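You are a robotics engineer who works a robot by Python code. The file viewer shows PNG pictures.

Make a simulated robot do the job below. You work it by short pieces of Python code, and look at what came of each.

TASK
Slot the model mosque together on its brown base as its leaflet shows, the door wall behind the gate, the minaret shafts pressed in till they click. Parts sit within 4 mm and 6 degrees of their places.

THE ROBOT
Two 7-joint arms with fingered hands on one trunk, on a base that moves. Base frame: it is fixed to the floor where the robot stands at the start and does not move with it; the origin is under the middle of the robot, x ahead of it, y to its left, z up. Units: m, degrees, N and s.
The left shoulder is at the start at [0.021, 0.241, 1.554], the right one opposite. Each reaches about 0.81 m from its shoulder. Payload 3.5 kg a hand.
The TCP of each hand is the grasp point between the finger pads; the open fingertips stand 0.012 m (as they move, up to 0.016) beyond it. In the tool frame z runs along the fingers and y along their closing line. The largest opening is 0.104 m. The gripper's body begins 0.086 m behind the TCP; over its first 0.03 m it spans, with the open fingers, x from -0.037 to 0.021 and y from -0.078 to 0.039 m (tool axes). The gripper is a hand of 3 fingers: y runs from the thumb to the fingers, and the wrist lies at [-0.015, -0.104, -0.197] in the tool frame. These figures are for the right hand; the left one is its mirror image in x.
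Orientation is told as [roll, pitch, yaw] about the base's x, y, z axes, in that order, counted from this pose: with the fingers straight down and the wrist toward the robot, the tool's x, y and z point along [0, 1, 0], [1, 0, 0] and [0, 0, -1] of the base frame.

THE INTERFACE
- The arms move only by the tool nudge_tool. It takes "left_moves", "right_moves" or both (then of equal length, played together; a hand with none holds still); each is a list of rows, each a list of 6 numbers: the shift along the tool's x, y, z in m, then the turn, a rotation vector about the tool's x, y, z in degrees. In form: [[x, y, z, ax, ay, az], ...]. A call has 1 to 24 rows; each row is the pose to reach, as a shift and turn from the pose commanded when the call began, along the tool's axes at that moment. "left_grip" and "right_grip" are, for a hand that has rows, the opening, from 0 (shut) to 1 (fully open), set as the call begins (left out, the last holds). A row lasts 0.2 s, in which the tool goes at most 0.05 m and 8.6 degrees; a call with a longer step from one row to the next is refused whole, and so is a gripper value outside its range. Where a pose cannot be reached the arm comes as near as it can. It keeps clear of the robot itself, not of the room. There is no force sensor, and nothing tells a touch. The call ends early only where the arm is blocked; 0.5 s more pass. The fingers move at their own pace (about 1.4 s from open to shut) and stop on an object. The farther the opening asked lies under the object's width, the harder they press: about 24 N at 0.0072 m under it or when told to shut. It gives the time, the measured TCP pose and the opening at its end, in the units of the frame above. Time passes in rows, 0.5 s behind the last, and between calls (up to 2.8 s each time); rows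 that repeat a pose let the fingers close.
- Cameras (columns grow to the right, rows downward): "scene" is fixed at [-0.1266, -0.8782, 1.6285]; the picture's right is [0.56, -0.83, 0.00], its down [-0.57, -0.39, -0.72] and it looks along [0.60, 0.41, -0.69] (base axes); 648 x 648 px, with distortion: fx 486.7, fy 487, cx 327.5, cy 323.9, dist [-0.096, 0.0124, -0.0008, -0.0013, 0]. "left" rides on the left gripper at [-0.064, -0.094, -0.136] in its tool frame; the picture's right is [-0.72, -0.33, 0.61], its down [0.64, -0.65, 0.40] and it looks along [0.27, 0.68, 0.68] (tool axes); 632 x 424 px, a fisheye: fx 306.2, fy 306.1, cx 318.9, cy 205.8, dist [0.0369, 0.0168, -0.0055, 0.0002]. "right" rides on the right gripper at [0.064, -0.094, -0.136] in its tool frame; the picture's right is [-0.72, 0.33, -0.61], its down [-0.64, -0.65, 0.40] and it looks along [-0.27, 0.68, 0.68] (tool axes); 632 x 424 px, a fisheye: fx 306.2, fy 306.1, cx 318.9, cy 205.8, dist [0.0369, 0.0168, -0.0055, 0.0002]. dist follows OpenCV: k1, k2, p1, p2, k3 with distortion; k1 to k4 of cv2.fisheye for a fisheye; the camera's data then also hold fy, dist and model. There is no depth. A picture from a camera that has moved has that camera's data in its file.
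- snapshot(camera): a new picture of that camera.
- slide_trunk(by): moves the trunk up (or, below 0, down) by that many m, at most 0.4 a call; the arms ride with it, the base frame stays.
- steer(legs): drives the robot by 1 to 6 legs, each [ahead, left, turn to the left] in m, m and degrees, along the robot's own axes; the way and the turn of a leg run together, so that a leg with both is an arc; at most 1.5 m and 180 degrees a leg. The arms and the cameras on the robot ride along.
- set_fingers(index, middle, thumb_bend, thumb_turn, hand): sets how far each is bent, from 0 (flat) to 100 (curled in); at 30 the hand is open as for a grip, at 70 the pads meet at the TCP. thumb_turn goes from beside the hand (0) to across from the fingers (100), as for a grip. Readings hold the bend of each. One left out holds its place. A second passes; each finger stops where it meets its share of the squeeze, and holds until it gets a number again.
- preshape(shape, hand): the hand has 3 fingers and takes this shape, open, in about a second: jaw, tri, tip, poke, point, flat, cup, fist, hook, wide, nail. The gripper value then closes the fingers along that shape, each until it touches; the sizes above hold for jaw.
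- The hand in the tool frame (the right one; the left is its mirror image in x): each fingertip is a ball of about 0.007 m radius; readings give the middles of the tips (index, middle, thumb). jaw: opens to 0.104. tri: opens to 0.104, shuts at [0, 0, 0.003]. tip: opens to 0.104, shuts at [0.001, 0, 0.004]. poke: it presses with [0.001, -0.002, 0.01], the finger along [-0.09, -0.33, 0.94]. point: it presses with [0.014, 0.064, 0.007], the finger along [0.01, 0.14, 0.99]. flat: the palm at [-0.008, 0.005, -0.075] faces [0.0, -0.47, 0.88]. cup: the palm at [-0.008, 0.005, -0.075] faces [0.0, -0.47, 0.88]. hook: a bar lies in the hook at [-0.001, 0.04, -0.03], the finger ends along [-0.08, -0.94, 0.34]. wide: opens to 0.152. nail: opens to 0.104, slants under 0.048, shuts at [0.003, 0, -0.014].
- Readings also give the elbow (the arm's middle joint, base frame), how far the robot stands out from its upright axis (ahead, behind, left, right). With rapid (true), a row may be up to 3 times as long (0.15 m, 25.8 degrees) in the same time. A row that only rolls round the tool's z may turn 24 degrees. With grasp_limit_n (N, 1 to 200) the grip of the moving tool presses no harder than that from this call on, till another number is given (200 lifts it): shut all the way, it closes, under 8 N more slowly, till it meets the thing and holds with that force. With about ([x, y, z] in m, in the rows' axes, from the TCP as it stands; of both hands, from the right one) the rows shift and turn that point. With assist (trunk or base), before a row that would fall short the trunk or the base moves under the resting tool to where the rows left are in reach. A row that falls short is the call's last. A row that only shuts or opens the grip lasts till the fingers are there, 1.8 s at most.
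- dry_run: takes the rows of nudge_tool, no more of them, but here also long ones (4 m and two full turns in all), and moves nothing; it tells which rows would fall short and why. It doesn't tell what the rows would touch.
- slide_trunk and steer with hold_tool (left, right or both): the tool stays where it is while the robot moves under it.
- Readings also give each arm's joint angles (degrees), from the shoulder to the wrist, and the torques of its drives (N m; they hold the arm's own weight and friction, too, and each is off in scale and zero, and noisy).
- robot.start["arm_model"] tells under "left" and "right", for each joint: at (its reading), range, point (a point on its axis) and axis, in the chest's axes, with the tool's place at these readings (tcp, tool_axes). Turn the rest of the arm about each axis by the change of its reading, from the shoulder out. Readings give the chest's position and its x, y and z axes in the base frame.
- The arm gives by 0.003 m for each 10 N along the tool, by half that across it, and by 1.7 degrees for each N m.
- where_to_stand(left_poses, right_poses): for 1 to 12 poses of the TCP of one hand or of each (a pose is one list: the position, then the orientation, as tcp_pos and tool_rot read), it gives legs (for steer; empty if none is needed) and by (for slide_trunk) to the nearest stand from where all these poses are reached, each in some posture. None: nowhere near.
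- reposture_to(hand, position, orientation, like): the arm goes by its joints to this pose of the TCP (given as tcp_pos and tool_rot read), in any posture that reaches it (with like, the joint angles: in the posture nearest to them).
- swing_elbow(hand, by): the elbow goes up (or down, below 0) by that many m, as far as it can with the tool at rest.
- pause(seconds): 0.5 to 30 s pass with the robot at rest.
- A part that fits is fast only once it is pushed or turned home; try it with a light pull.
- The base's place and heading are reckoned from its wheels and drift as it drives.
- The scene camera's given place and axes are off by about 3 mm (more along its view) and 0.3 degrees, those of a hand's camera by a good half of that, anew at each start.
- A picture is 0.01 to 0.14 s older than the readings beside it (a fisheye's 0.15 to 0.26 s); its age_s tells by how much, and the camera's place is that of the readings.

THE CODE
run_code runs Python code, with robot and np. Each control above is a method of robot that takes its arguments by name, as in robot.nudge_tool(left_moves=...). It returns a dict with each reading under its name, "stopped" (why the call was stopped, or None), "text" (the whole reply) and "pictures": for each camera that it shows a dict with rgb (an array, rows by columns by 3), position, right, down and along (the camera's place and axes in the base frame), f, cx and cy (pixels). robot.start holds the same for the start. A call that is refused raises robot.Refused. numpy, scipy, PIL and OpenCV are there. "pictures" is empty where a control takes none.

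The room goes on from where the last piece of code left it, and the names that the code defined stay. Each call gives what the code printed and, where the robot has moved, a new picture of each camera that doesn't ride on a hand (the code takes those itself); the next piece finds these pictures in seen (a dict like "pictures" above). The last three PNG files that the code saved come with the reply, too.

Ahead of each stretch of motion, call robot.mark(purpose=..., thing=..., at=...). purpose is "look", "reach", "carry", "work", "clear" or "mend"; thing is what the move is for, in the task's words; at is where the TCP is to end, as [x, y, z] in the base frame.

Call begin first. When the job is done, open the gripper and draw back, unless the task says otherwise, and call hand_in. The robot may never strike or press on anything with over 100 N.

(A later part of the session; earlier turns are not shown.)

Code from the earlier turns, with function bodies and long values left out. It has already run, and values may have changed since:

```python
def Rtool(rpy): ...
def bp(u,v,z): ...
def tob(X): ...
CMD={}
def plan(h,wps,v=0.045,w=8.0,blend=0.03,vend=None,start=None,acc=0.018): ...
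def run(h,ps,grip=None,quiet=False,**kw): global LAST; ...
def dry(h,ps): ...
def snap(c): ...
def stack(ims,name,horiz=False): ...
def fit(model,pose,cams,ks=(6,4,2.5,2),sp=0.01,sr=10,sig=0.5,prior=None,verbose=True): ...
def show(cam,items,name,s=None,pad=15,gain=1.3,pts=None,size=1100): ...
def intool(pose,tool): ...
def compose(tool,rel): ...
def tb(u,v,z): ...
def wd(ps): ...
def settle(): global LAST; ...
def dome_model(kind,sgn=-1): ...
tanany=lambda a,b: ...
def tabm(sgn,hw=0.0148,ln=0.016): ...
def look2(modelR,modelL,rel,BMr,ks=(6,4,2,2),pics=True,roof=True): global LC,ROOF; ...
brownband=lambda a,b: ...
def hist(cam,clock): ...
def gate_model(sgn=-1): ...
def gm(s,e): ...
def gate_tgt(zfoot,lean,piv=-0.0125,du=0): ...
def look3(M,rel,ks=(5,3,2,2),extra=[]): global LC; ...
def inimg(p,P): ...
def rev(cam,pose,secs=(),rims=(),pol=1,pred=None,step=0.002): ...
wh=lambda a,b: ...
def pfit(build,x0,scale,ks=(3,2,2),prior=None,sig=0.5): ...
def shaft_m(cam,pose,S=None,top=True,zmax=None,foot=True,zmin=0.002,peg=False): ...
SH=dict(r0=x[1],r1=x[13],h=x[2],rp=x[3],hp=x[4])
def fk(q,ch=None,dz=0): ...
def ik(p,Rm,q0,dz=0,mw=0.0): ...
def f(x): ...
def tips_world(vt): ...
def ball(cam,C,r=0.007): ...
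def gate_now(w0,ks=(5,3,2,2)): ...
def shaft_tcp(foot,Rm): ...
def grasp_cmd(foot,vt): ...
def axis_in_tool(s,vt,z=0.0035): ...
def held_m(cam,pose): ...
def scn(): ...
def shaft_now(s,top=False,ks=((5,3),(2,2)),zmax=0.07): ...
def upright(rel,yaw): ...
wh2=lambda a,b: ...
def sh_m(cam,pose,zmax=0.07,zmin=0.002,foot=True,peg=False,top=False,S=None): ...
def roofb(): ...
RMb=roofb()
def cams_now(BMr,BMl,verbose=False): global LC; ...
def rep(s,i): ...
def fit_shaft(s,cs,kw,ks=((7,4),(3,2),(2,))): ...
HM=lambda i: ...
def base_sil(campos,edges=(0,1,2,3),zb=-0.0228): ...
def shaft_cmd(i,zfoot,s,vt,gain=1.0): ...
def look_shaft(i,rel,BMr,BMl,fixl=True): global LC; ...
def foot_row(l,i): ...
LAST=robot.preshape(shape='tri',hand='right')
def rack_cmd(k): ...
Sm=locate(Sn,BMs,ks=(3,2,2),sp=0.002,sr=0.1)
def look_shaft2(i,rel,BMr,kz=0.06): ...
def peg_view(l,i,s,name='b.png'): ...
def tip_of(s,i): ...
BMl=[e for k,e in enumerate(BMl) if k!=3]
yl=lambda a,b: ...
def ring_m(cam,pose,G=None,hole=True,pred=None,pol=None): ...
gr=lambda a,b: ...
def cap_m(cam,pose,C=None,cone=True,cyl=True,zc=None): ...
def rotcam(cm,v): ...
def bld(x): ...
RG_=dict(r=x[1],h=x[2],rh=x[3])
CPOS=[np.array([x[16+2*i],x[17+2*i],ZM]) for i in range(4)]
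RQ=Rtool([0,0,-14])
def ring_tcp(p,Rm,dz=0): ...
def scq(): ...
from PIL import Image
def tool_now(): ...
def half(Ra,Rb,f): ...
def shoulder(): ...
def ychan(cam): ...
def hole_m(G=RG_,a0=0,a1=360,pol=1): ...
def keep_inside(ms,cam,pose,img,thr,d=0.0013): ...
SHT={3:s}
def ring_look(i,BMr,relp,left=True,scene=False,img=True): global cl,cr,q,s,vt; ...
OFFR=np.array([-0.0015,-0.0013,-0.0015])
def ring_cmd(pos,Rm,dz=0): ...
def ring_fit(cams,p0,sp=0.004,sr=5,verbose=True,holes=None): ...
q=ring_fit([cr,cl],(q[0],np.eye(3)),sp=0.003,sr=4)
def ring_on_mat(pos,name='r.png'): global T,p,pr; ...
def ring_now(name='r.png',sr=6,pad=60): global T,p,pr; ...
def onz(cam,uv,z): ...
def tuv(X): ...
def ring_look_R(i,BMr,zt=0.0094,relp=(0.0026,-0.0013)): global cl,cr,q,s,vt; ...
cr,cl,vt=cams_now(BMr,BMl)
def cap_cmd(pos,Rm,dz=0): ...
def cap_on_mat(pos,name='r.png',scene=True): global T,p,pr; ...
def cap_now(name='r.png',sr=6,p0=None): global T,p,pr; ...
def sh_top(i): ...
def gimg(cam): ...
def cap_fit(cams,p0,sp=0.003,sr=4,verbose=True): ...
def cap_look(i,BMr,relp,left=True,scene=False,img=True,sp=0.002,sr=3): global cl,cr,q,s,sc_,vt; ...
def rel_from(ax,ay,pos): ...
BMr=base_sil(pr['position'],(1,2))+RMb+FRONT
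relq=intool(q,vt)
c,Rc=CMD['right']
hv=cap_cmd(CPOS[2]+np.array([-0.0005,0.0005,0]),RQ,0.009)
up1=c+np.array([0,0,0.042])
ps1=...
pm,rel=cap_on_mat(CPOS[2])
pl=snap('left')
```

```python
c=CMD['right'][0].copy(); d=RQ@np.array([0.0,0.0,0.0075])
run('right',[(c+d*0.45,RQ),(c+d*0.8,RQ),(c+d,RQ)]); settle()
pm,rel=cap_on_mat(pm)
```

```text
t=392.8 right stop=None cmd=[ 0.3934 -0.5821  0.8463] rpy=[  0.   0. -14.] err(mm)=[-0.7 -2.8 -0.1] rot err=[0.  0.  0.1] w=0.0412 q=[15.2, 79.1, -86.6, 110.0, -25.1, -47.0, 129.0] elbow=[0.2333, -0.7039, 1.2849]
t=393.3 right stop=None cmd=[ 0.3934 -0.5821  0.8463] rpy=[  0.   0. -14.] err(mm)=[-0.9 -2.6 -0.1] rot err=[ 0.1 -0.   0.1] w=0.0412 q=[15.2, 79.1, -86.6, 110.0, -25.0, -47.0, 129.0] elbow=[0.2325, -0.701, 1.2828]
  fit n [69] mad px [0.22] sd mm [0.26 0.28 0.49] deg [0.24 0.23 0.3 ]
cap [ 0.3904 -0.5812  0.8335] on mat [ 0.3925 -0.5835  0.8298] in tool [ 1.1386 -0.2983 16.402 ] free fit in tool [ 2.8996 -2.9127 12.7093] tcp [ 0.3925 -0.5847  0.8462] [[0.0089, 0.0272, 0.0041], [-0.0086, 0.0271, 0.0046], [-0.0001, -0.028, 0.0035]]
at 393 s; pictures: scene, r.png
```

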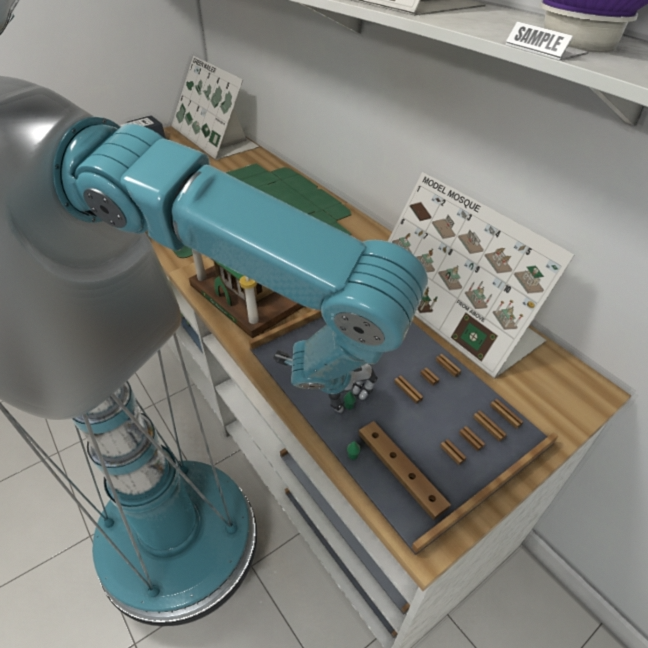

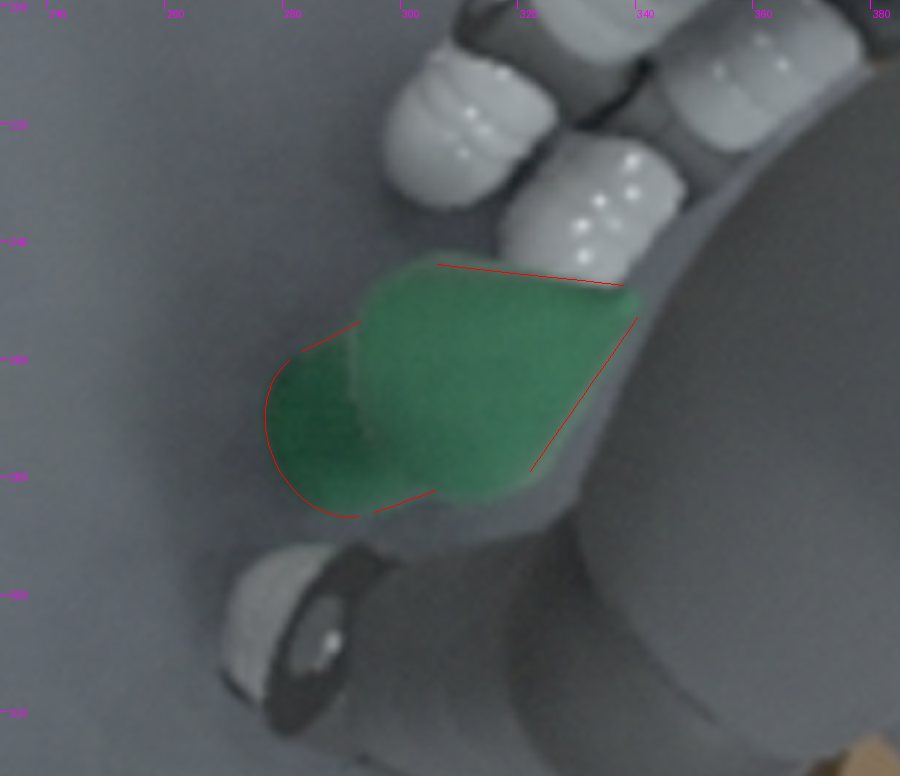

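```python
c=CMD['right'][0].copy()+np.array([0,0,-0.0013])
run('right',[(c,RQ)])
run('right',[CMD['right']],grip=0.095,grasp_limit_n=6); print(LAST['right_fingertips'])
robot.mark(purpose='carry',thing='minaret cap',at=[float(x) for x in np.round(bp(0.074,-0.11,0.132),4)])
run('right',[(c+np.array([0,0,0.001]),RQ),(c+np.array([0,0,0.004]),RQ),(c+np.array([0,0,0.011]),RQ)]); 
rel=cap_now()
```

```text
t=393.8 right stop=None cmd=[ 0.3934 -0.5821  0.845 ] rpy=[  0.   0. -14.] err(mm)=[-0.1 -1.3 -0.3] rot err=[ 0.1 -0.   0.1] w=0.0412 q=[15.2, 79.0, -86.6, 109.8, -25.1, -47.0, 129.1] elbow=[0.2325, -0.701, 1.2828]
t=395.3 right stop=None cmd=[ 0.3934 -0.5821  0.845 ] rpy=[  0.   0. -14.] err(mm)=[-0.2 -1.4 -0.4] rot err=[0.  0.  0.1] w=0.0151 q=[15.2, 79.0, -86.6, 109.8, -25.1, -47.0, 129.1] elbow=[0.2325, -0.701, 1.2828]
[[0.0088, 0.0127, 0.0046], [-0.0092, 0.0131, 0.003], [0.0003, -0.0144, 0.0021]]
t=396.3 right stop=None cmd=[ 0.3934 -0.5821  0.856 ] rpy=[  0.   0. -14.] err(mm)=[ 0.7 -1.6 -1.5] rot err=[0.  0.  0.1] w=0.0147 q=[15.3, 80.8, -86.3, 112.2, -24.2, -47.4, 128.2] elbow=[0.2309, -0.7048, 1.2965]
  fit n [51] mad px [0.24] sd mm [0.59 0.53 1.12] deg [0.74 0.71 5.99]
cap [ 0.393  -0.58    0.8443] in tool [ 3.3717 -1.9325 10.2084] axis in tool [1.9 1. ] world tilt [1.5 1.6] [[0.0088, 0.0127, 0.0046], [-0.0092, 0.0131, 0.003], [0.0003, -0.0144, 0.0021]] 0.0147
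at 396 s; pictures: scene, r.png
```

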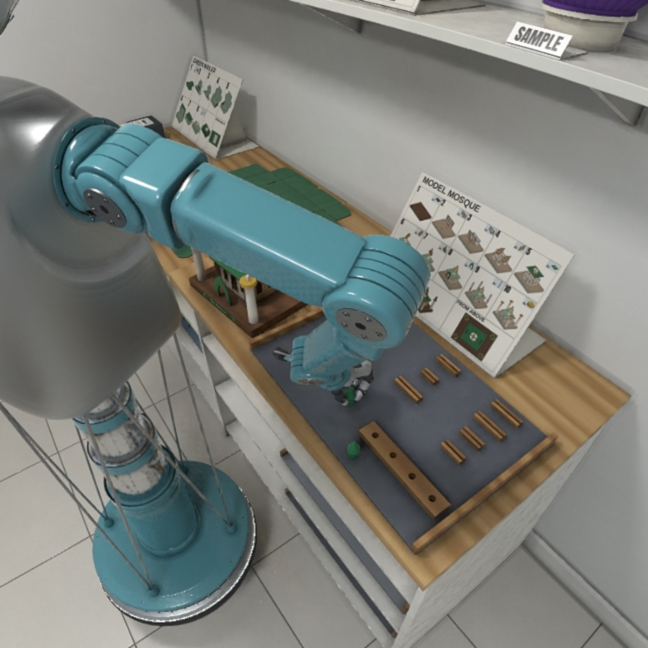

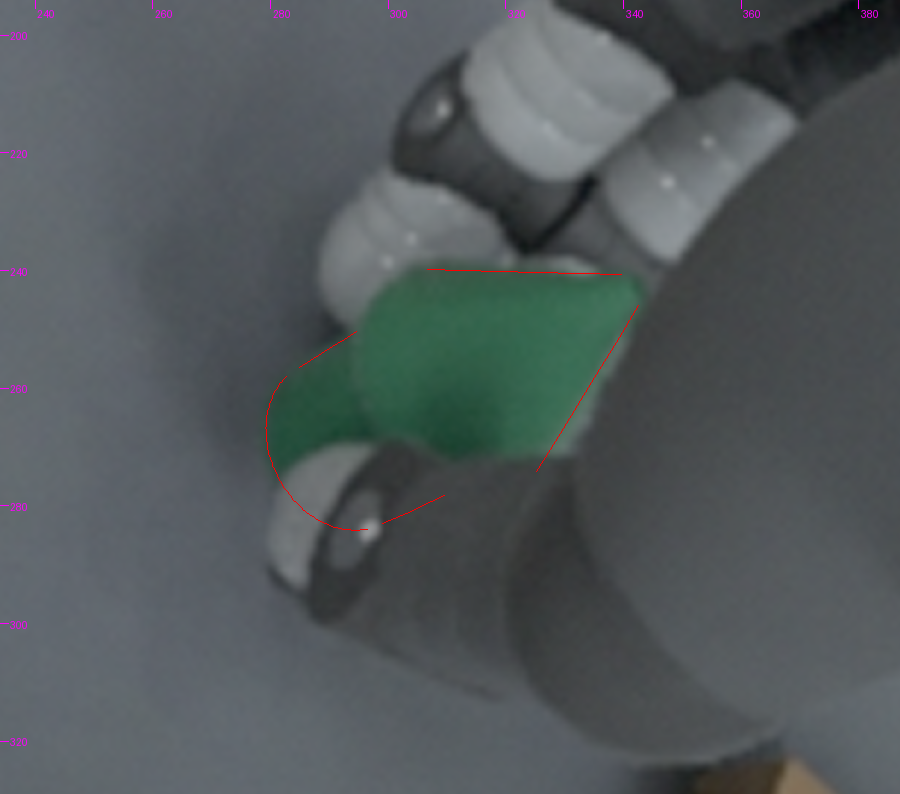

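```python
relq=rel_from(0.1,2.7,[0.0025,0.0002,0.0132])
TO=np.array([-0.0027,-0.001,-0.0035])
Rh=upright(relq,-12)
hov=sh_top(2)+np.array([0,0,0.0265])-Rh@relq[0]-TO
c=CMD['right'][0].copy()
wps=[(c+np.array([0.006,0.002,0.045]),RQ,0.03),(tb(0.66,-0.29,0.955),RQ),(bp(0.066,-0.16,0.163),Rh),(hov+np.array([0,0,0.011]),Rh),(hov,Rh,0.008)]
ps=plan('right',wps,v=0.042)
print(len(ps),wd(ps)); 
for a in ps: print(tob(a[0])[0].round(3), end=' ')
assert wd(ps).min()>=0.26
run('right',ps); settle()
pr=snap('right')
BMr=base_sil(pr['position'],(0,1))+RMb
cr,cl,vt=cams_now(BMr,BMl,verbose=True)
q=compose(vt,relq); s=SHT[2]; rp=(s[0]+s[1][:,2]*SH['h'],s[1])
print((q[0]-rp[0])*1000-[0,0,9.2])
ims=[show(c,[(cap_m(c,q),q),(ring_m(c,rp),rp),(sh_m(c,s,zmax=0.095,top=True,zmin=0.09,foot=False),s)],'t.png',pad=8,size=750,gain=1.6) for c in (cr,cl)]
stack(ims,'r.png',horiz=True)
```

```text
13 [0.36 0.34 0.33 0.32 0.33 0.33 0.33 0.33 0.34 0.36 0.37 0.39 0.39]
[-0.075 -0.427  0.026] [-0.067 -0.42   0.055] [-0.043 -0.395  0.073] [-0.017 -0.37   0.088] [ 0.009 -0.343  0.103] [ 0.026 -0.31   0.117] [ 0.036 -0.273  0.128] [ 0.046 -0.237  0.139] [ 0.056 -0.2    0.151] [ 0.065 -0.163  0.161] [ 0.071 -0.129  0.163] [ 0.074 -0.112  0.161] [ 0.074 -0.111  0.153] t=399.2 right stop=None cmd=[ 0.6093 -0.3059  0.9978] rpy=[  0.1  -2.7 -12. ] err(mm)=[-1.3 -2.2 -1.4] rot err=[-0.1 -0.1  0.1] w=0.0148 q=[52.2, 39.5, -75.4, 108.0, 18.1, -85.2, 87.5] elbow=[0.3897, -0.5587, 1.2138]
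t=399.7 right stop=None cmd=[ 0.6093 -0.3059  0.9978] rpy=[  0.1  -2.7 -12. ] err(mm)=[-1.5 -2.2 -1.5] rot err=[-0.1 -0.1  0.1] w=0.0149 q=[52.2, 39.6, -75.4, 108.1, 18.1, -85.1, 87.6] elbow=[0.3868, -0.5577, 1.2137]
  fit n [138] mad px [0.12] sd mm [0.14 0.1  0.19] deg [0.07 0.12 0.05]
   model seen off by [0.53 1.07 2.48] [-0.14  0.43 -0.35]
  fit n [188] mad px [0.06] sd mm [0.21 0.3  0.18] deg [0.09 0.08 0.1 ]
   model seen off by [-0.06  0.07  0.32] [-0.11 -0.07  0.11]
tool err [-2.87 -2.67 -3.96] [ 0.14 -0.43  0.35]
[-0.0904 -1.63   16.8582]
at 400 s; pictures: scene, t.png, r.png
```

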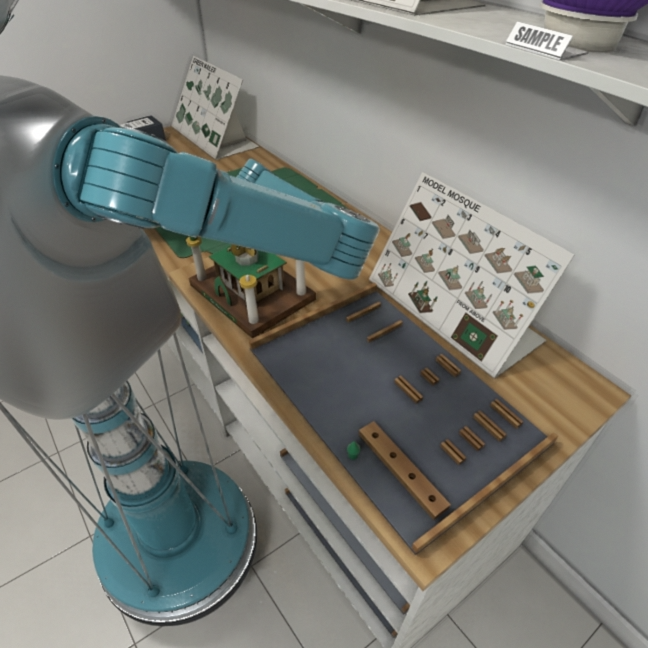

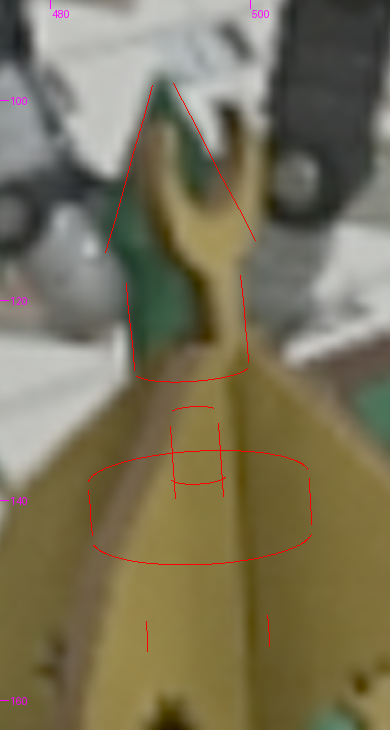

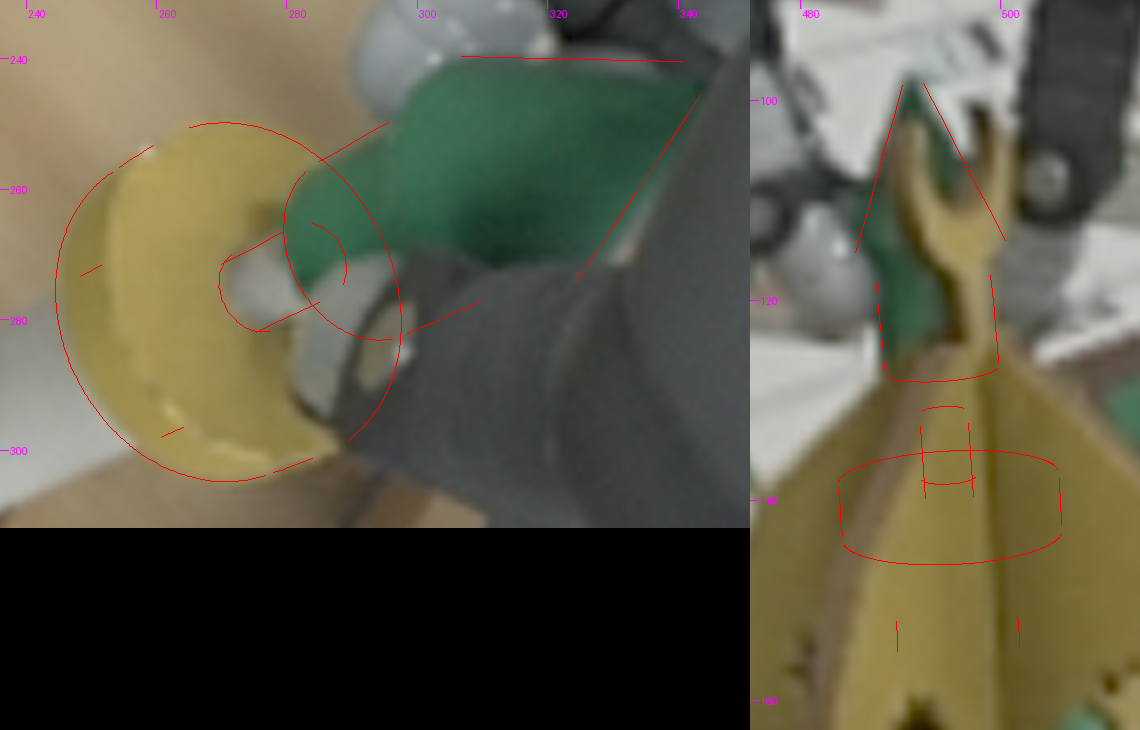

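```python
def cap_look_BR(relp,i=2):
    global cr,cl,vt,q,s,sc_
    cr,cl,vt=cams_now(BMr,BMl)
    sc_=dict(Sm); sc_['rgb']=snap('scene')['rgb']; sc_.pop('_f',None)
    p0=compose(vt,relp)
    q=cap_fit([cr,cl],p0,sp=0.001,sr=2)
    s0=SHT[i]; s=s0
    for it in range(2):
        s=fit([sh_m(cr,s,zmax=0.085),sh_m(sc_,s,zmax=0.075)],s,[cr,sc_],ks=(3,2),sp=0.001,sr=0.7,prior=s0,verbose=it==1)
    top_=s[0]+s[1][:,2]*(SH['h']+RG_['h']); d=q[0]-top_; rl=intool(q,vt)
    print('shaft',tob(s[0])[0]*1000,np.degrees(s[1][:2,2]).round(1),'| cap-ringtop',(d*1000).round(1),'tilt',np.degrees(q[1][:2,2]).round(1),'in tool',(rl[0]*1000).round(1),np.degrees(rl[1][:2,2]).round(1),'tau',LAST['right_joint torques'][:4])
    rp=(s[0]+s[1][:,2]*SH['h'],s[1])
    ims=[show(c,[(cap_m(c,q),q),(ring_m(c,rp),rp),(sh_m(c,s,zmax=0.095,top=True,zmin=0.09,foot=False),s)],'t.png',pad=8,size=750,gain=1.6) for c in (cr,cl)]
    stack(ims,'r.png',horiz=True)
    return d
d=cap_look_BR(relq)
```

```text
tool err [-2.86 -2.68 -3.96] [ 0.15 -0.42  0.34]
  fit n [52, 20] mad px [0.34, 0.37] sd mm [0.26 0.2  0.33] deg [0.49 0.51 2.  ]
  fit n [106, 100] mad px [0.14, 0.14] sd mm [0.14 0.13 0.34] deg [0.21 0.23 0.7 ]
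shaft [  73.5601 -109.8739    0.8504] [-0.6 -0.3] | cap-ringtop [ 0.1 -1.8 15.8] tilt [-0.4 -2. ] in tool [ 2.1  0.5 14.4] [-1.7  3. ] tau [9.67, 1.93, 5.01, 3.34]
at 400 s; pictures: t.png, r.png
```

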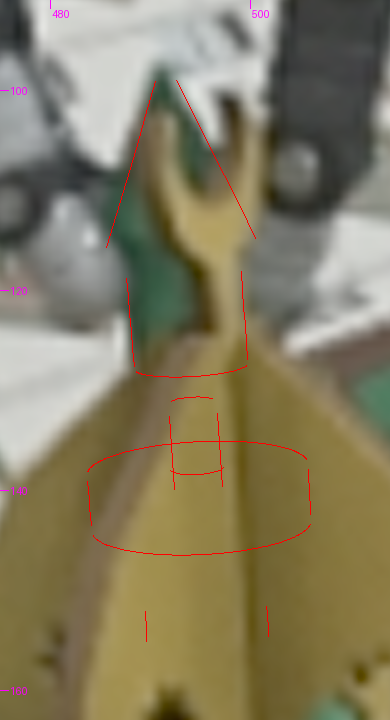

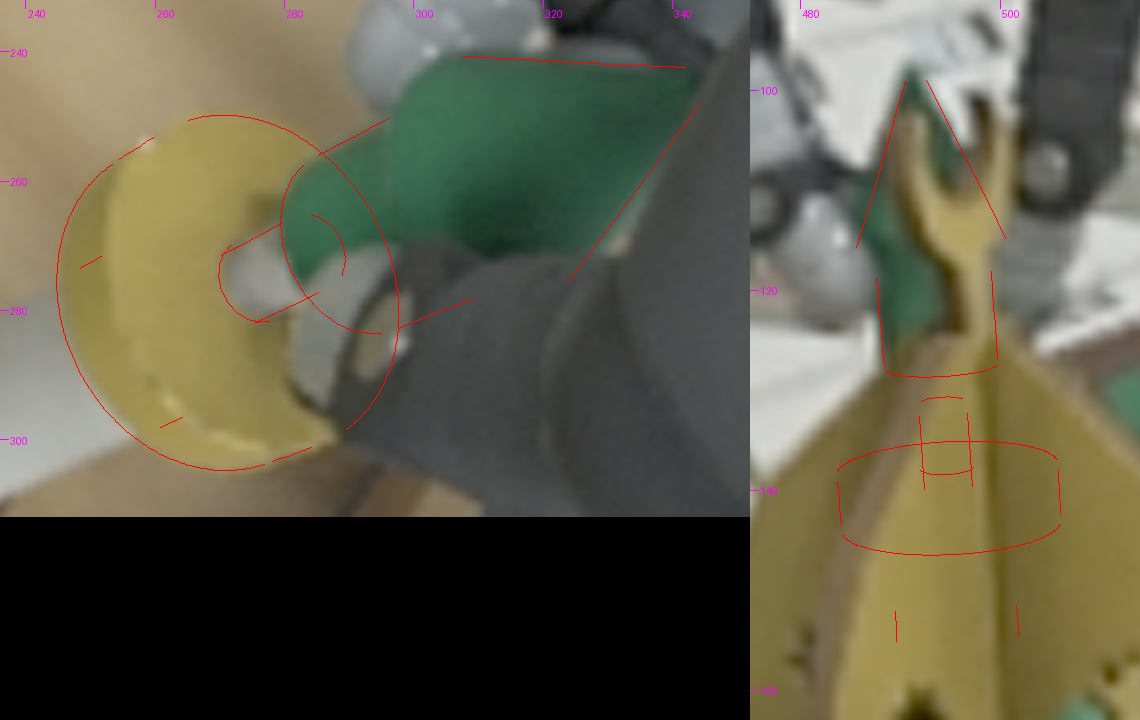

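```python
relq=rel_from(-1.0,2.9,[0.0023,0.0003,0.0139])
c,Rc=CMD['right']
run('right',[(c+np.array([-0.0001,0.0015,-z]),Rc) for z in (0.001,0.0035,0.006,0.008)]); settle()
d=cap_look_BR(relq)
```

```text
t=400.7 right stop=None cmd=[ 0.6092 -0.3044  0.9898] rpy=[  0.1  -2.7 -12. ] err(mm)=[-1.7 -1.7 -0.8] rot err=[-0.  -0.1  0.1] w=0.0149 q=[51.5, 38.9, -75.6, 106.9, 17.3, -84.3, 87.8] elbow=[0.3863, -0.5575, 1.2106]
t=401.2 right stop=None cmd=[ 0.6092 -0.3044  0.9898] rpy=[  0.1  -2.7 -12. ] err(mm)=[-1.7 -1.6 -0.8] rot err=[-0.  -0.1  0.1] w=0.0149 q=[51.5, 38.9, -75.6, 106.9, 17.3, -84.4, 87.8] elbow=[0.3863, -0.5575, 1.2106]
tool err [-2.71 -2.18 -3.32] [ 0.19 -0.47  0.36]
  fit n [52, 9] mad px [0.4, 1.26] sd mm [0.44 0.33 0.7 ] deg [0.61 0.66 2.  ]
  fit n [108, 100] mad px [0.15, 0.17] sd mm [0.14 0.13 0.34] deg [0.22 0.23 0.7 ]
shaft [  73.634  -109.8667    0.82  ] [-0.7 -0.1] | cap-ringtop [-0.1  0.   9.3] tilt [-1.  -0.8] in tool [ 2.2 -0.  13.5] [-0.6  2.3] tau [9.91, 1.76, 4.69, 3.68]
at 401 s; pictures: scene, t.png, r.png
```

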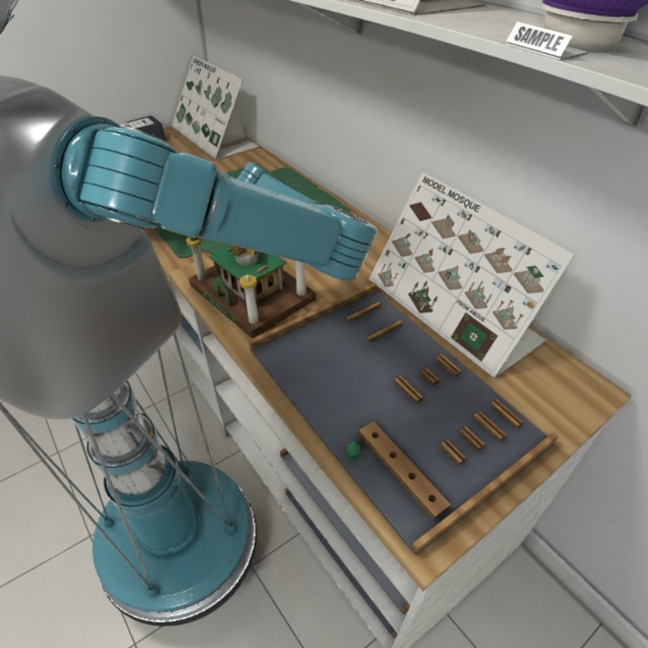

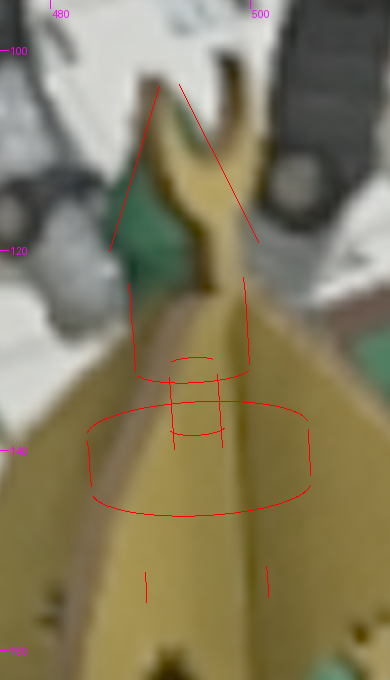

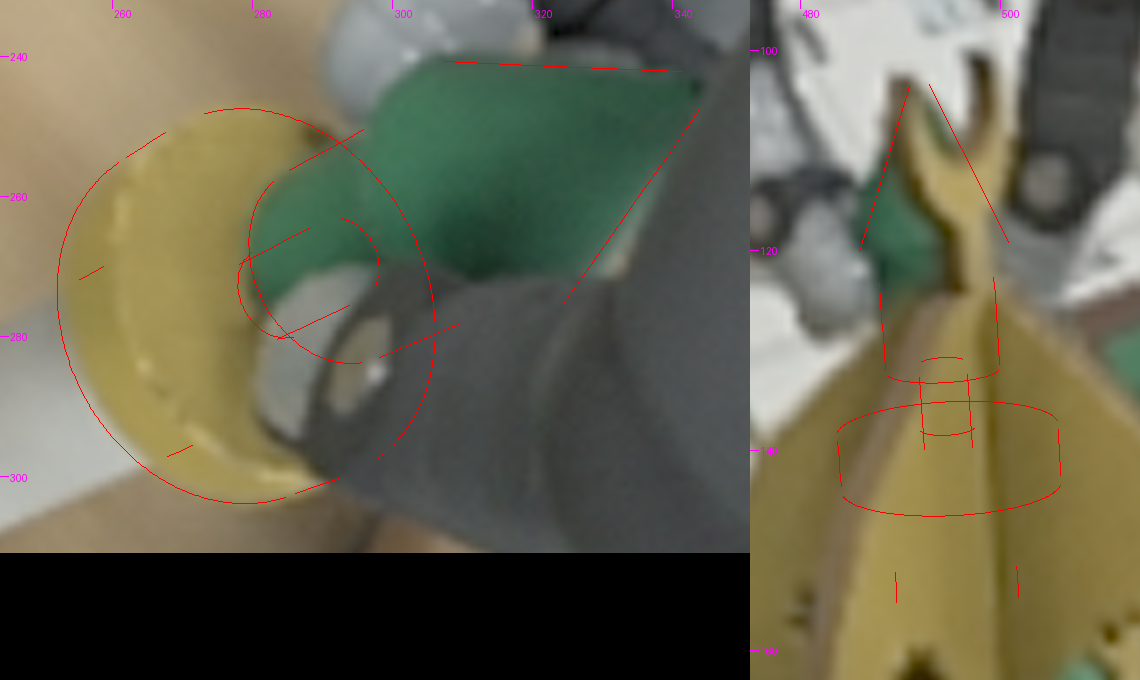

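```python
c,Rc=CMD['right']
run('right',[(c+np.array([0,0,-z]),Rc) for z in (0.003,0.0058,0.008)]); settle()
d=cap_look_BR(relq)
```

```text
t=402.2 right stop=None cmd=[ 0.6092 -0.3044  0.9818] rpy=[  0.1  -2.7 -12. ] err(mm)=[-0.8 -1.5 -0.7] rot err=[-0.1 -0.1  0.1] w=0.0149 q=[50.8, 38.5, -75.9, 105.8, 16.4, -83.4, 88.0] elbow=[0.3865, -0.5523, 1.2082]
t=402.7 right stop=None cmd=[ 0.6092 -0.3044  0.9818] rpy=[  0.1  -2.7 -12. ] err(mm)=[-1.  -1.4 -0.9] rot err=[-0.1 -0.1  0.1] w=0.015 q=[50.8, 38.4, -75.9, 105.8, 16.4, -83.4, 88.1] elbow=[0.3865, -0.5523, 1.2082]
tool err [-2.21 -1.71 -3.21] [ 0.15 -0.57  0.32]
  fit n [51, 11] mad px [0.29, 1.3] sd mm [0.44 0.34 0.71] deg [0.59 0.63 2.  ]
  fit n [109, 100] mad px [0.15, 0.14] sd mm [0.14 0.13 0.34] deg [0.23 0.23 0.7 ]
shaft [  73.6975 -109.894     0.9356] [-0.8 -0. ] | cap-ringtop [ 0.6 -0.4  1.5] tilt [-1.   0.8] in tool [ 1.5  0.3 13.3] [0.9 2. ] tau [9.52, 0.44, 4.51, 4.16]
at 403 s; pictures: scene, t.png, r.png
```

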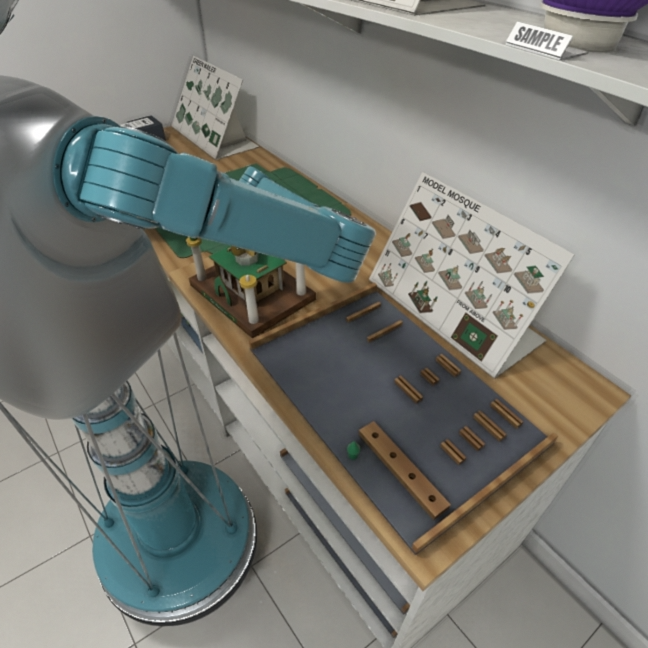

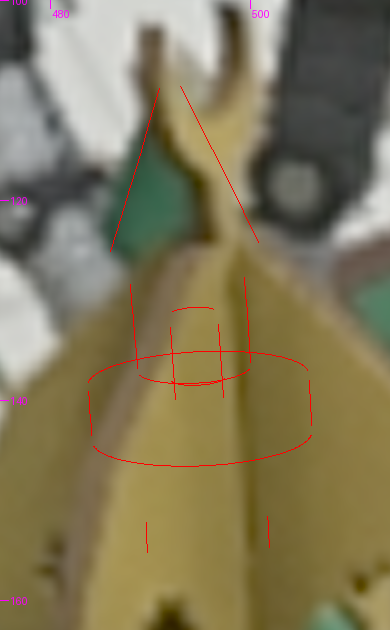

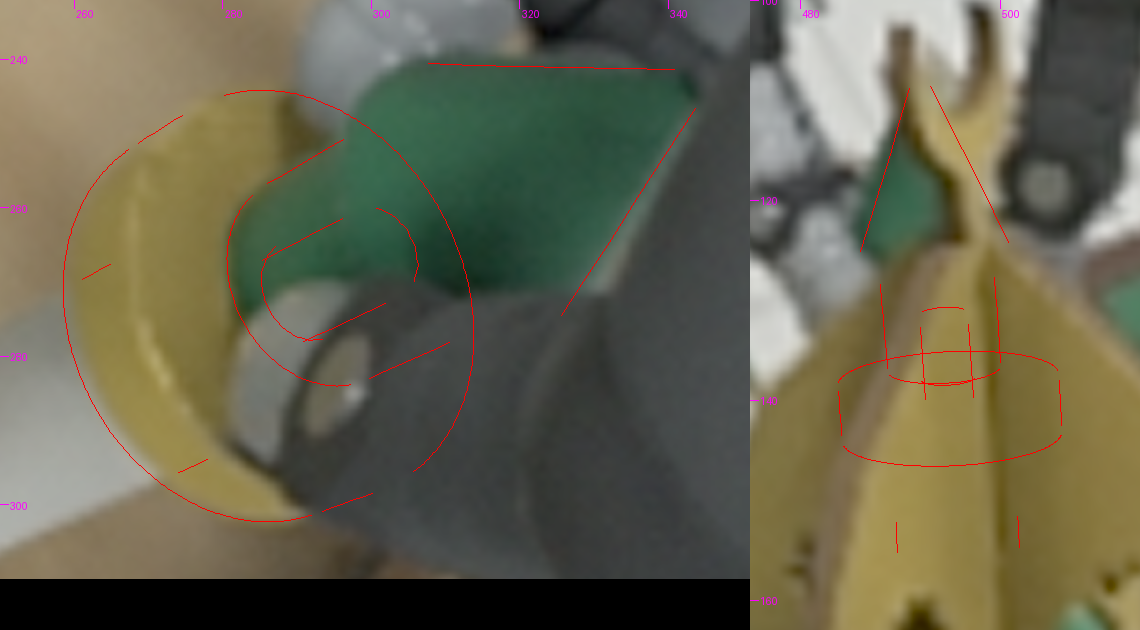

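```python
c,Rc=CMD['right']
robot.mark(purpose='clear',thing='minaret cap',at=[float(x) for x in np.round(c+np.array([0,0,0.05]),4)])
run('right',[CMD['right']],grip=0.38,grasp_limit_n=6)
print(LAST['right_fingertips'])
d=cap_look_BR(intool(q,vt))
up1=c+np.array([0,0,0.042])
PS={}
for yw in (-90,-80,45):
    R4=Rtool([0,0,yw])
    hv=cap_cmd(CPOS[3]+np.array([-0.0005,0.0005,0]),R4,0.012)
    Y=lambda f: Rtool([0,0,-12+f*(yw+12)])
    ps1=plan('right',[(up1,Rc,0.02),(bp(0.066,-0.17,0.17),Y(0.05)),(tb(0.63,-0.33,0.96),Y(0.45)),(hv+np.array([0.03,0.025,0.07]),Y(0.93)),(hv+np.array([0,0,0.035]),R4),(hv,R4,0.012)],blend=0.02)
    PS[yw]=(ps1,hv,R4)
    print(yw,len(ps1),wd(ps1)); dry('right',ps1)
```

```text
t=404.2 right stop=None cmd=[ 0.6092 -0.3044  0.9818] rpy=[  0.1  -2.7 -12. ] err(mm)=[-1.6  0.5 -0.9] rot err=[-0.  -0.1  0.1] w=0.04 q=[50.8, 38.4, -75.9, 105.7, 16.4, -83.4, 88.1] elbow=[0.3865, -0.5523, 1.2082]
[[0.0092, 0.0276, 0.004], [-0.0093, 0.0269, 0.0037], [-0.001, -0.0267, 0.0021]]
tool err [-2.71 -1.   -3.53] [ 0.22 -0.52  0.37]
  fit n [69, 10] mad px [0.14, 1.4] sd mm [0.33 0.3  0.64] deg [0.54 0.61 2.  ]
  fit n [109, 100] mad px [0.12, 0.16] sd mm [0.14 0.13 0.34] deg [0.22 0.23 0.7 ]
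shaft [  73.739  -109.8436    0.9288] [-0.7 -0.1] | cap-ringtop [-0.3  0.6  2.7] tilt [-1.   0.7] in tool [ 1.5  0.  11.8] [0.9 2. ] tau [10.09, 1.78, 5.01, 3.52]
-90 17 [0.39 0.38 0.36 0.35 0.33 0.32 0.31 0.31 0.3  0.3  0.3  0.3  0.3  0.32 0.34 0.35 0.36]
every row is in reach
right fingertips at the last pose, as now bent (base frame): [[0.308, -0.676, 0.852], [0.29, -0.676, 0.852], [0.298, -0.622, 0.854]]
-80 16 [0.39 0.38 0.36 0.35 0.33 0.32 0.31 0.3  0.3  0.29 0.29 0.29 0.31 0.33 0.35 0.35]
every row is in reach
right fingertips at the last pose, as now bent (base frame): [[0.313, -0.674, 0.852], [0.295, -0.677, 0.852], [0.293, -0.623, 0.854]]
45 16 [0.39 0.38 0.36 0.34 0.33 0.32 0.32 0.33 0.34 0.35 0.36 0.39 0.42 0.43 0.44 0.45]
every row is in reach
right fingertips at the last pose, as now bent (base frame): [[0.314, -0.624, 0.852], [0.327, -0.636, 0.852], [0.283, -0.669, 0.854]]
at 404 s; pictures: scene, t.png, r.png
```

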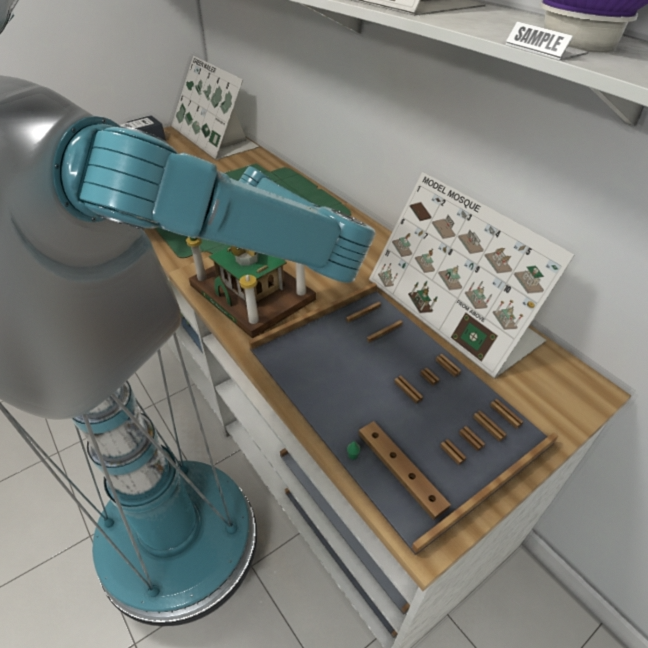

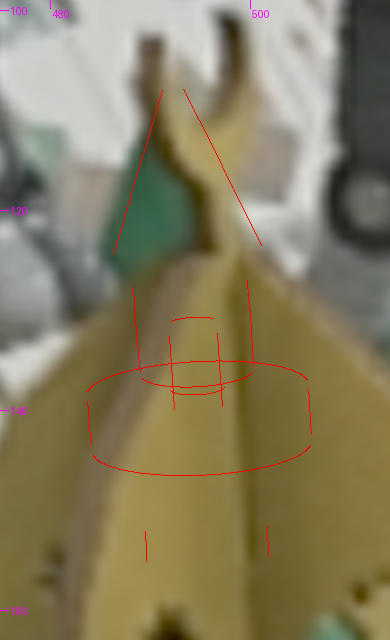

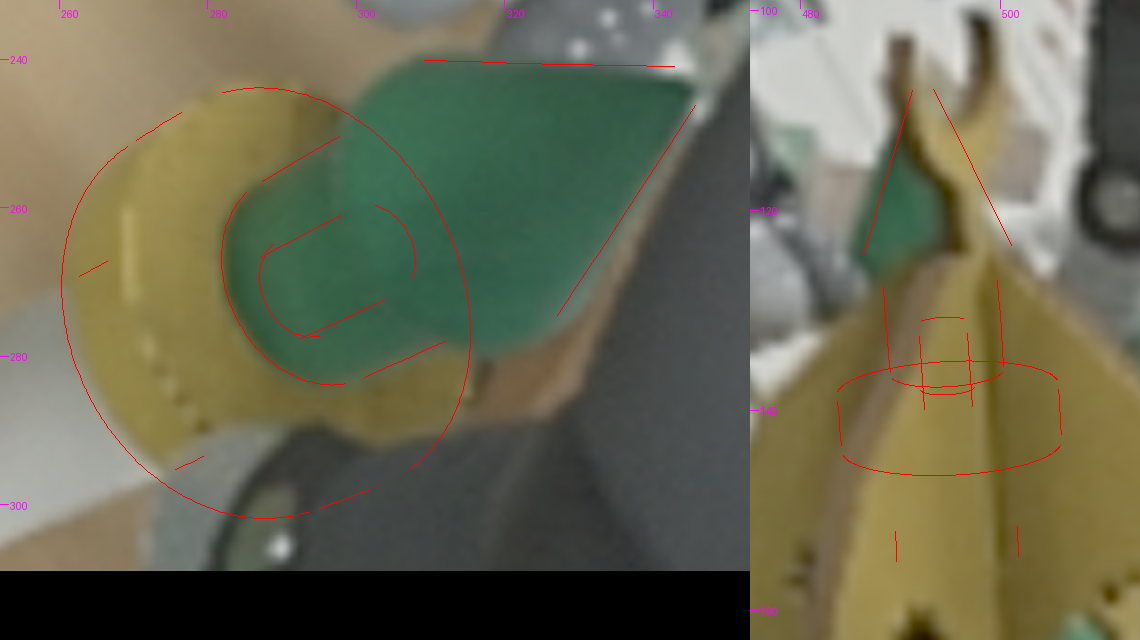

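```python
ps1,hv,R4=PS[-90]
for a in ps1: print(tuv(a[0]).round(3), end=' ')
robot.mark(purpose='reach',thing='minaret cap',at=[float(x) for x in np.round(hv+OFFR-np.array([0,0,0.012]),4)])
run('right',ps1); settle()
pm,rel=cap_on_mat(CPOS[3])
Image.fromarray(pr['rgb']).resize((1264,848),Image.LANCZOS).save('l.png')
```

```text
[ 0.678 -0.062  0.997] [ 0.678 -0.067  1.018] [ 0.679 -0.104  1.018] [ 0.674 -0.146  1.009] [ 0.664 -0.187  0.998] [ 0.654 -0.228  0.987] [ 0.645 -0.269  0.976] [ 0.635 -0.31   0.965] [ 0.618 -0.347  0.956] [ 0.598 -0.373  0.949] [ 0.578 -0.4    0.942] [ 0.558 -0.427  0.935] [ 0.536 -0.457  0.926] [ 0.52  -0.485  0.902] [ 0.515 -0.494  0.88 ] [ 0.514 -0.494  0.867] [ 0.514 -0.494  0.857] t=407.9 right stop=None cmd=[ 0.2998 -0.6474  0.8568] rpy=[  0.   0. -90.] err(mm)=[-0.9 -0.9 -1.5] rot err=[ 0.1 -0.2  0.4] w=0.0401 q=[13.2, 77.9, -84.0, 115.3, 17.7, -77.1, 170.4] elbow=[0.2307, -0.699, 1.2815]
t=408.4 right stop=None cmd=[ 0.2998 -0.6474  0.8568] rpy=[  0.   0. -90.] err(mm)=[-0.7 -0.7 -1.4] rot err=[ 0.1 -0.2  0.4] w=0.0401 q=[13.2, 77.9, -83.9, 115.4, 17.7, -77.2, 170.4] elbow=[0.2307, -0.699, 1.2815]
  fit n [51] mad px [0.1] sd mm [0.38 0.48 0.73] deg [0.27 0.22 0.3 ]
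cap [ 0.3025 -0.6481  0.8319] on mat [ 0.3016 -0.6495  0.8298] in tool [ 2.3651  1.4979 25.6058] free fit in tool [ 3.2834  0.0808 23.5049] tcp [ 0.2991 -0.6481  0.8554] [[0.0092, 0.0276, 0.004], [-0.0093, 0.0269, 0.0037], [0.0002, -0.0271, 0.0016]]
at 408 s; pictures: scene, r.png, l.png
```

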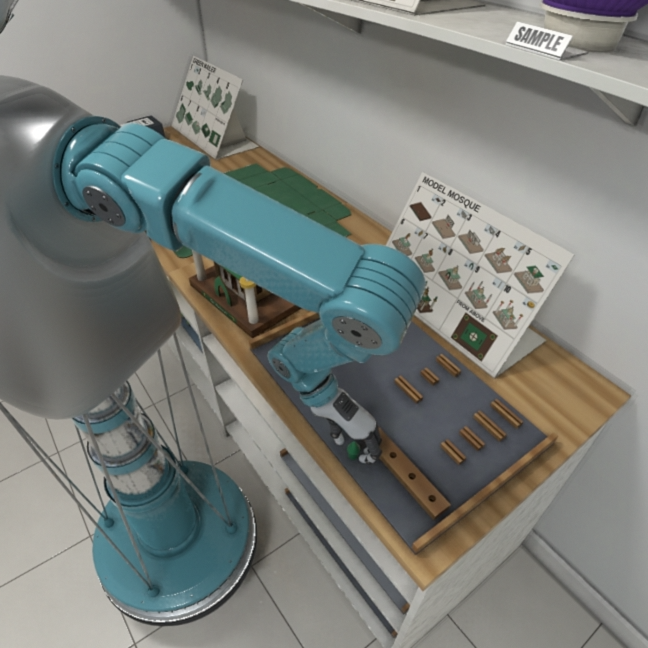

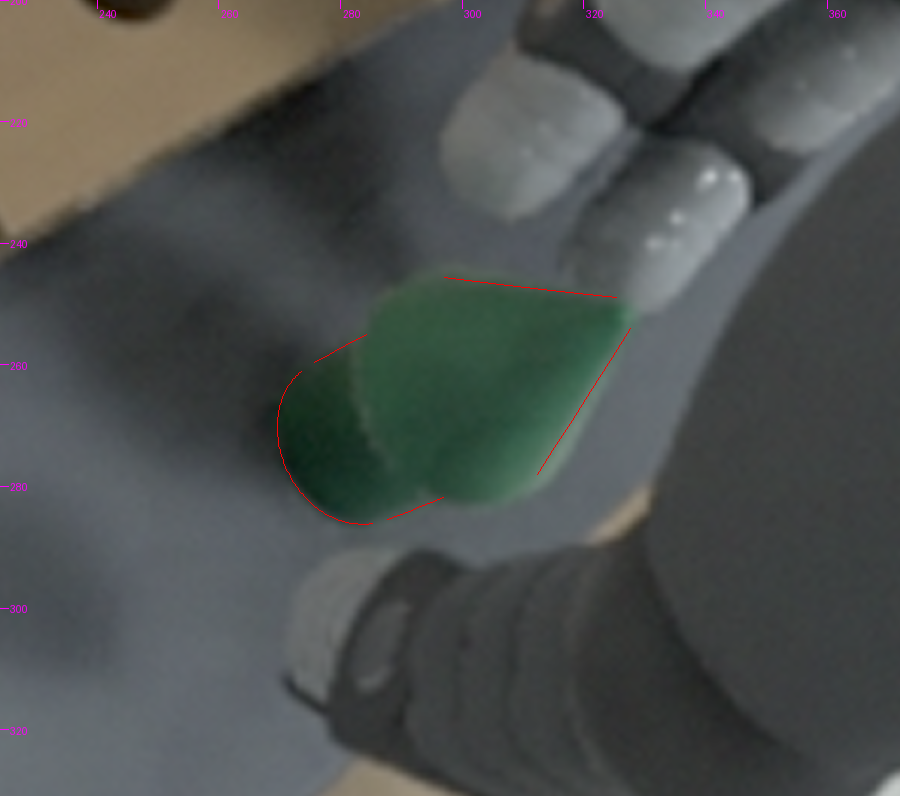

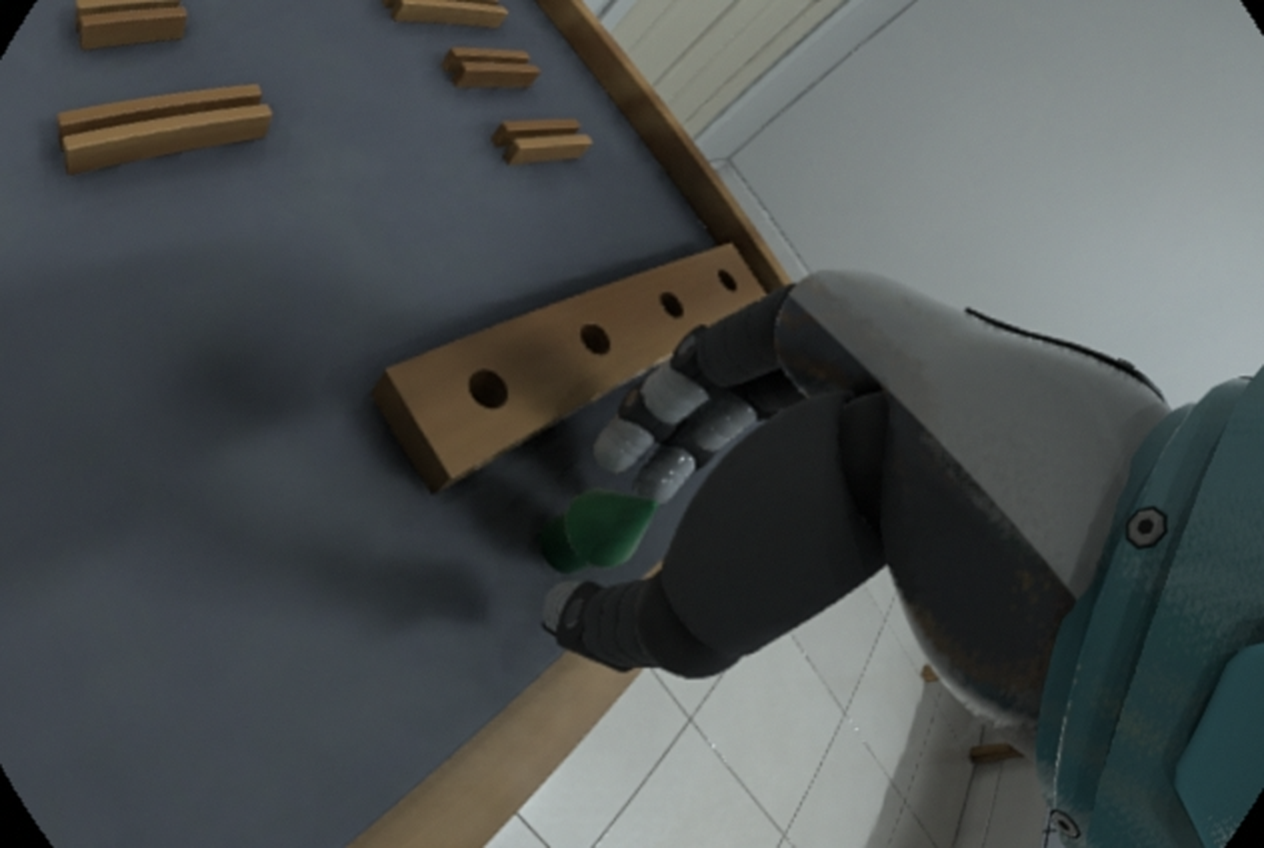

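```python
c=CMD['right'][0].copy(); d=R4@np.array([0.0005,0.0015,0.0113])
ps=[(c+d*np.array([0.7,0.7,0.4]),R4),(c+d*np.array([1,1,0.78]),R4),(c+d,R4)]
dry('right',ps)
run('right',ps); settle()
pm,rel=cap_on_mat(pm)
```

```text
every row is in reach
right fingertips at the last pose, as now bent (base frame): [[0.309, -0.678, 0.841], [0.291, -0.678, 0.841], [0.299, -0.624, 0.843]]
t=409.3 right stop=None cmd=[ 0.3003 -0.6489  0.8455] rpy=[  0.   0. -90.] err(mm)=[-0.3 -1.7 -1.4] rot err=[ 0.1 -0.1  0.4] w=0.0401 q=[12.8, 76.3, -83.9, 112.6, 17.4, -76.0, 170.3] elbow=[0.2322, -0.6968, 1.2759]
t=409.8 right stop=None cmd=[ 0.3003 -0.6489  0.8455] rpy=[  0.   0. -90.] err(mm)=[-0.4 -1.7 -1.4] rot err=[ 0.1 -0.1  0.4] w=0.0401 q=[12.8, 76.3, -83.9, 112.6, 17.4, -76.0, 170.3] elbow=[0.2322, -0.6968, 1.2759]
  fit n [46] mad px [0.1] sd mm [0.4  0.49 0.66] deg [0.26 0.24 0.3 ]
cap [ 0.3022 -0.6494  0.8309] on mat [ 0.3016 -0.6502  0.8298] in tool [ 1.7251 -0.3757 14.3037] free fit in tool [ 2.2686 -1.1893 13.1714] tcp [ 0.2999 -0.6506  0.8441] [[0.0092, 0.0276, 0.004], [-0.0093, 0.0269, 0.0037], [0.0002, -0.0271, 0.0016]]
at 410 s; pictures: scene, r.png
```

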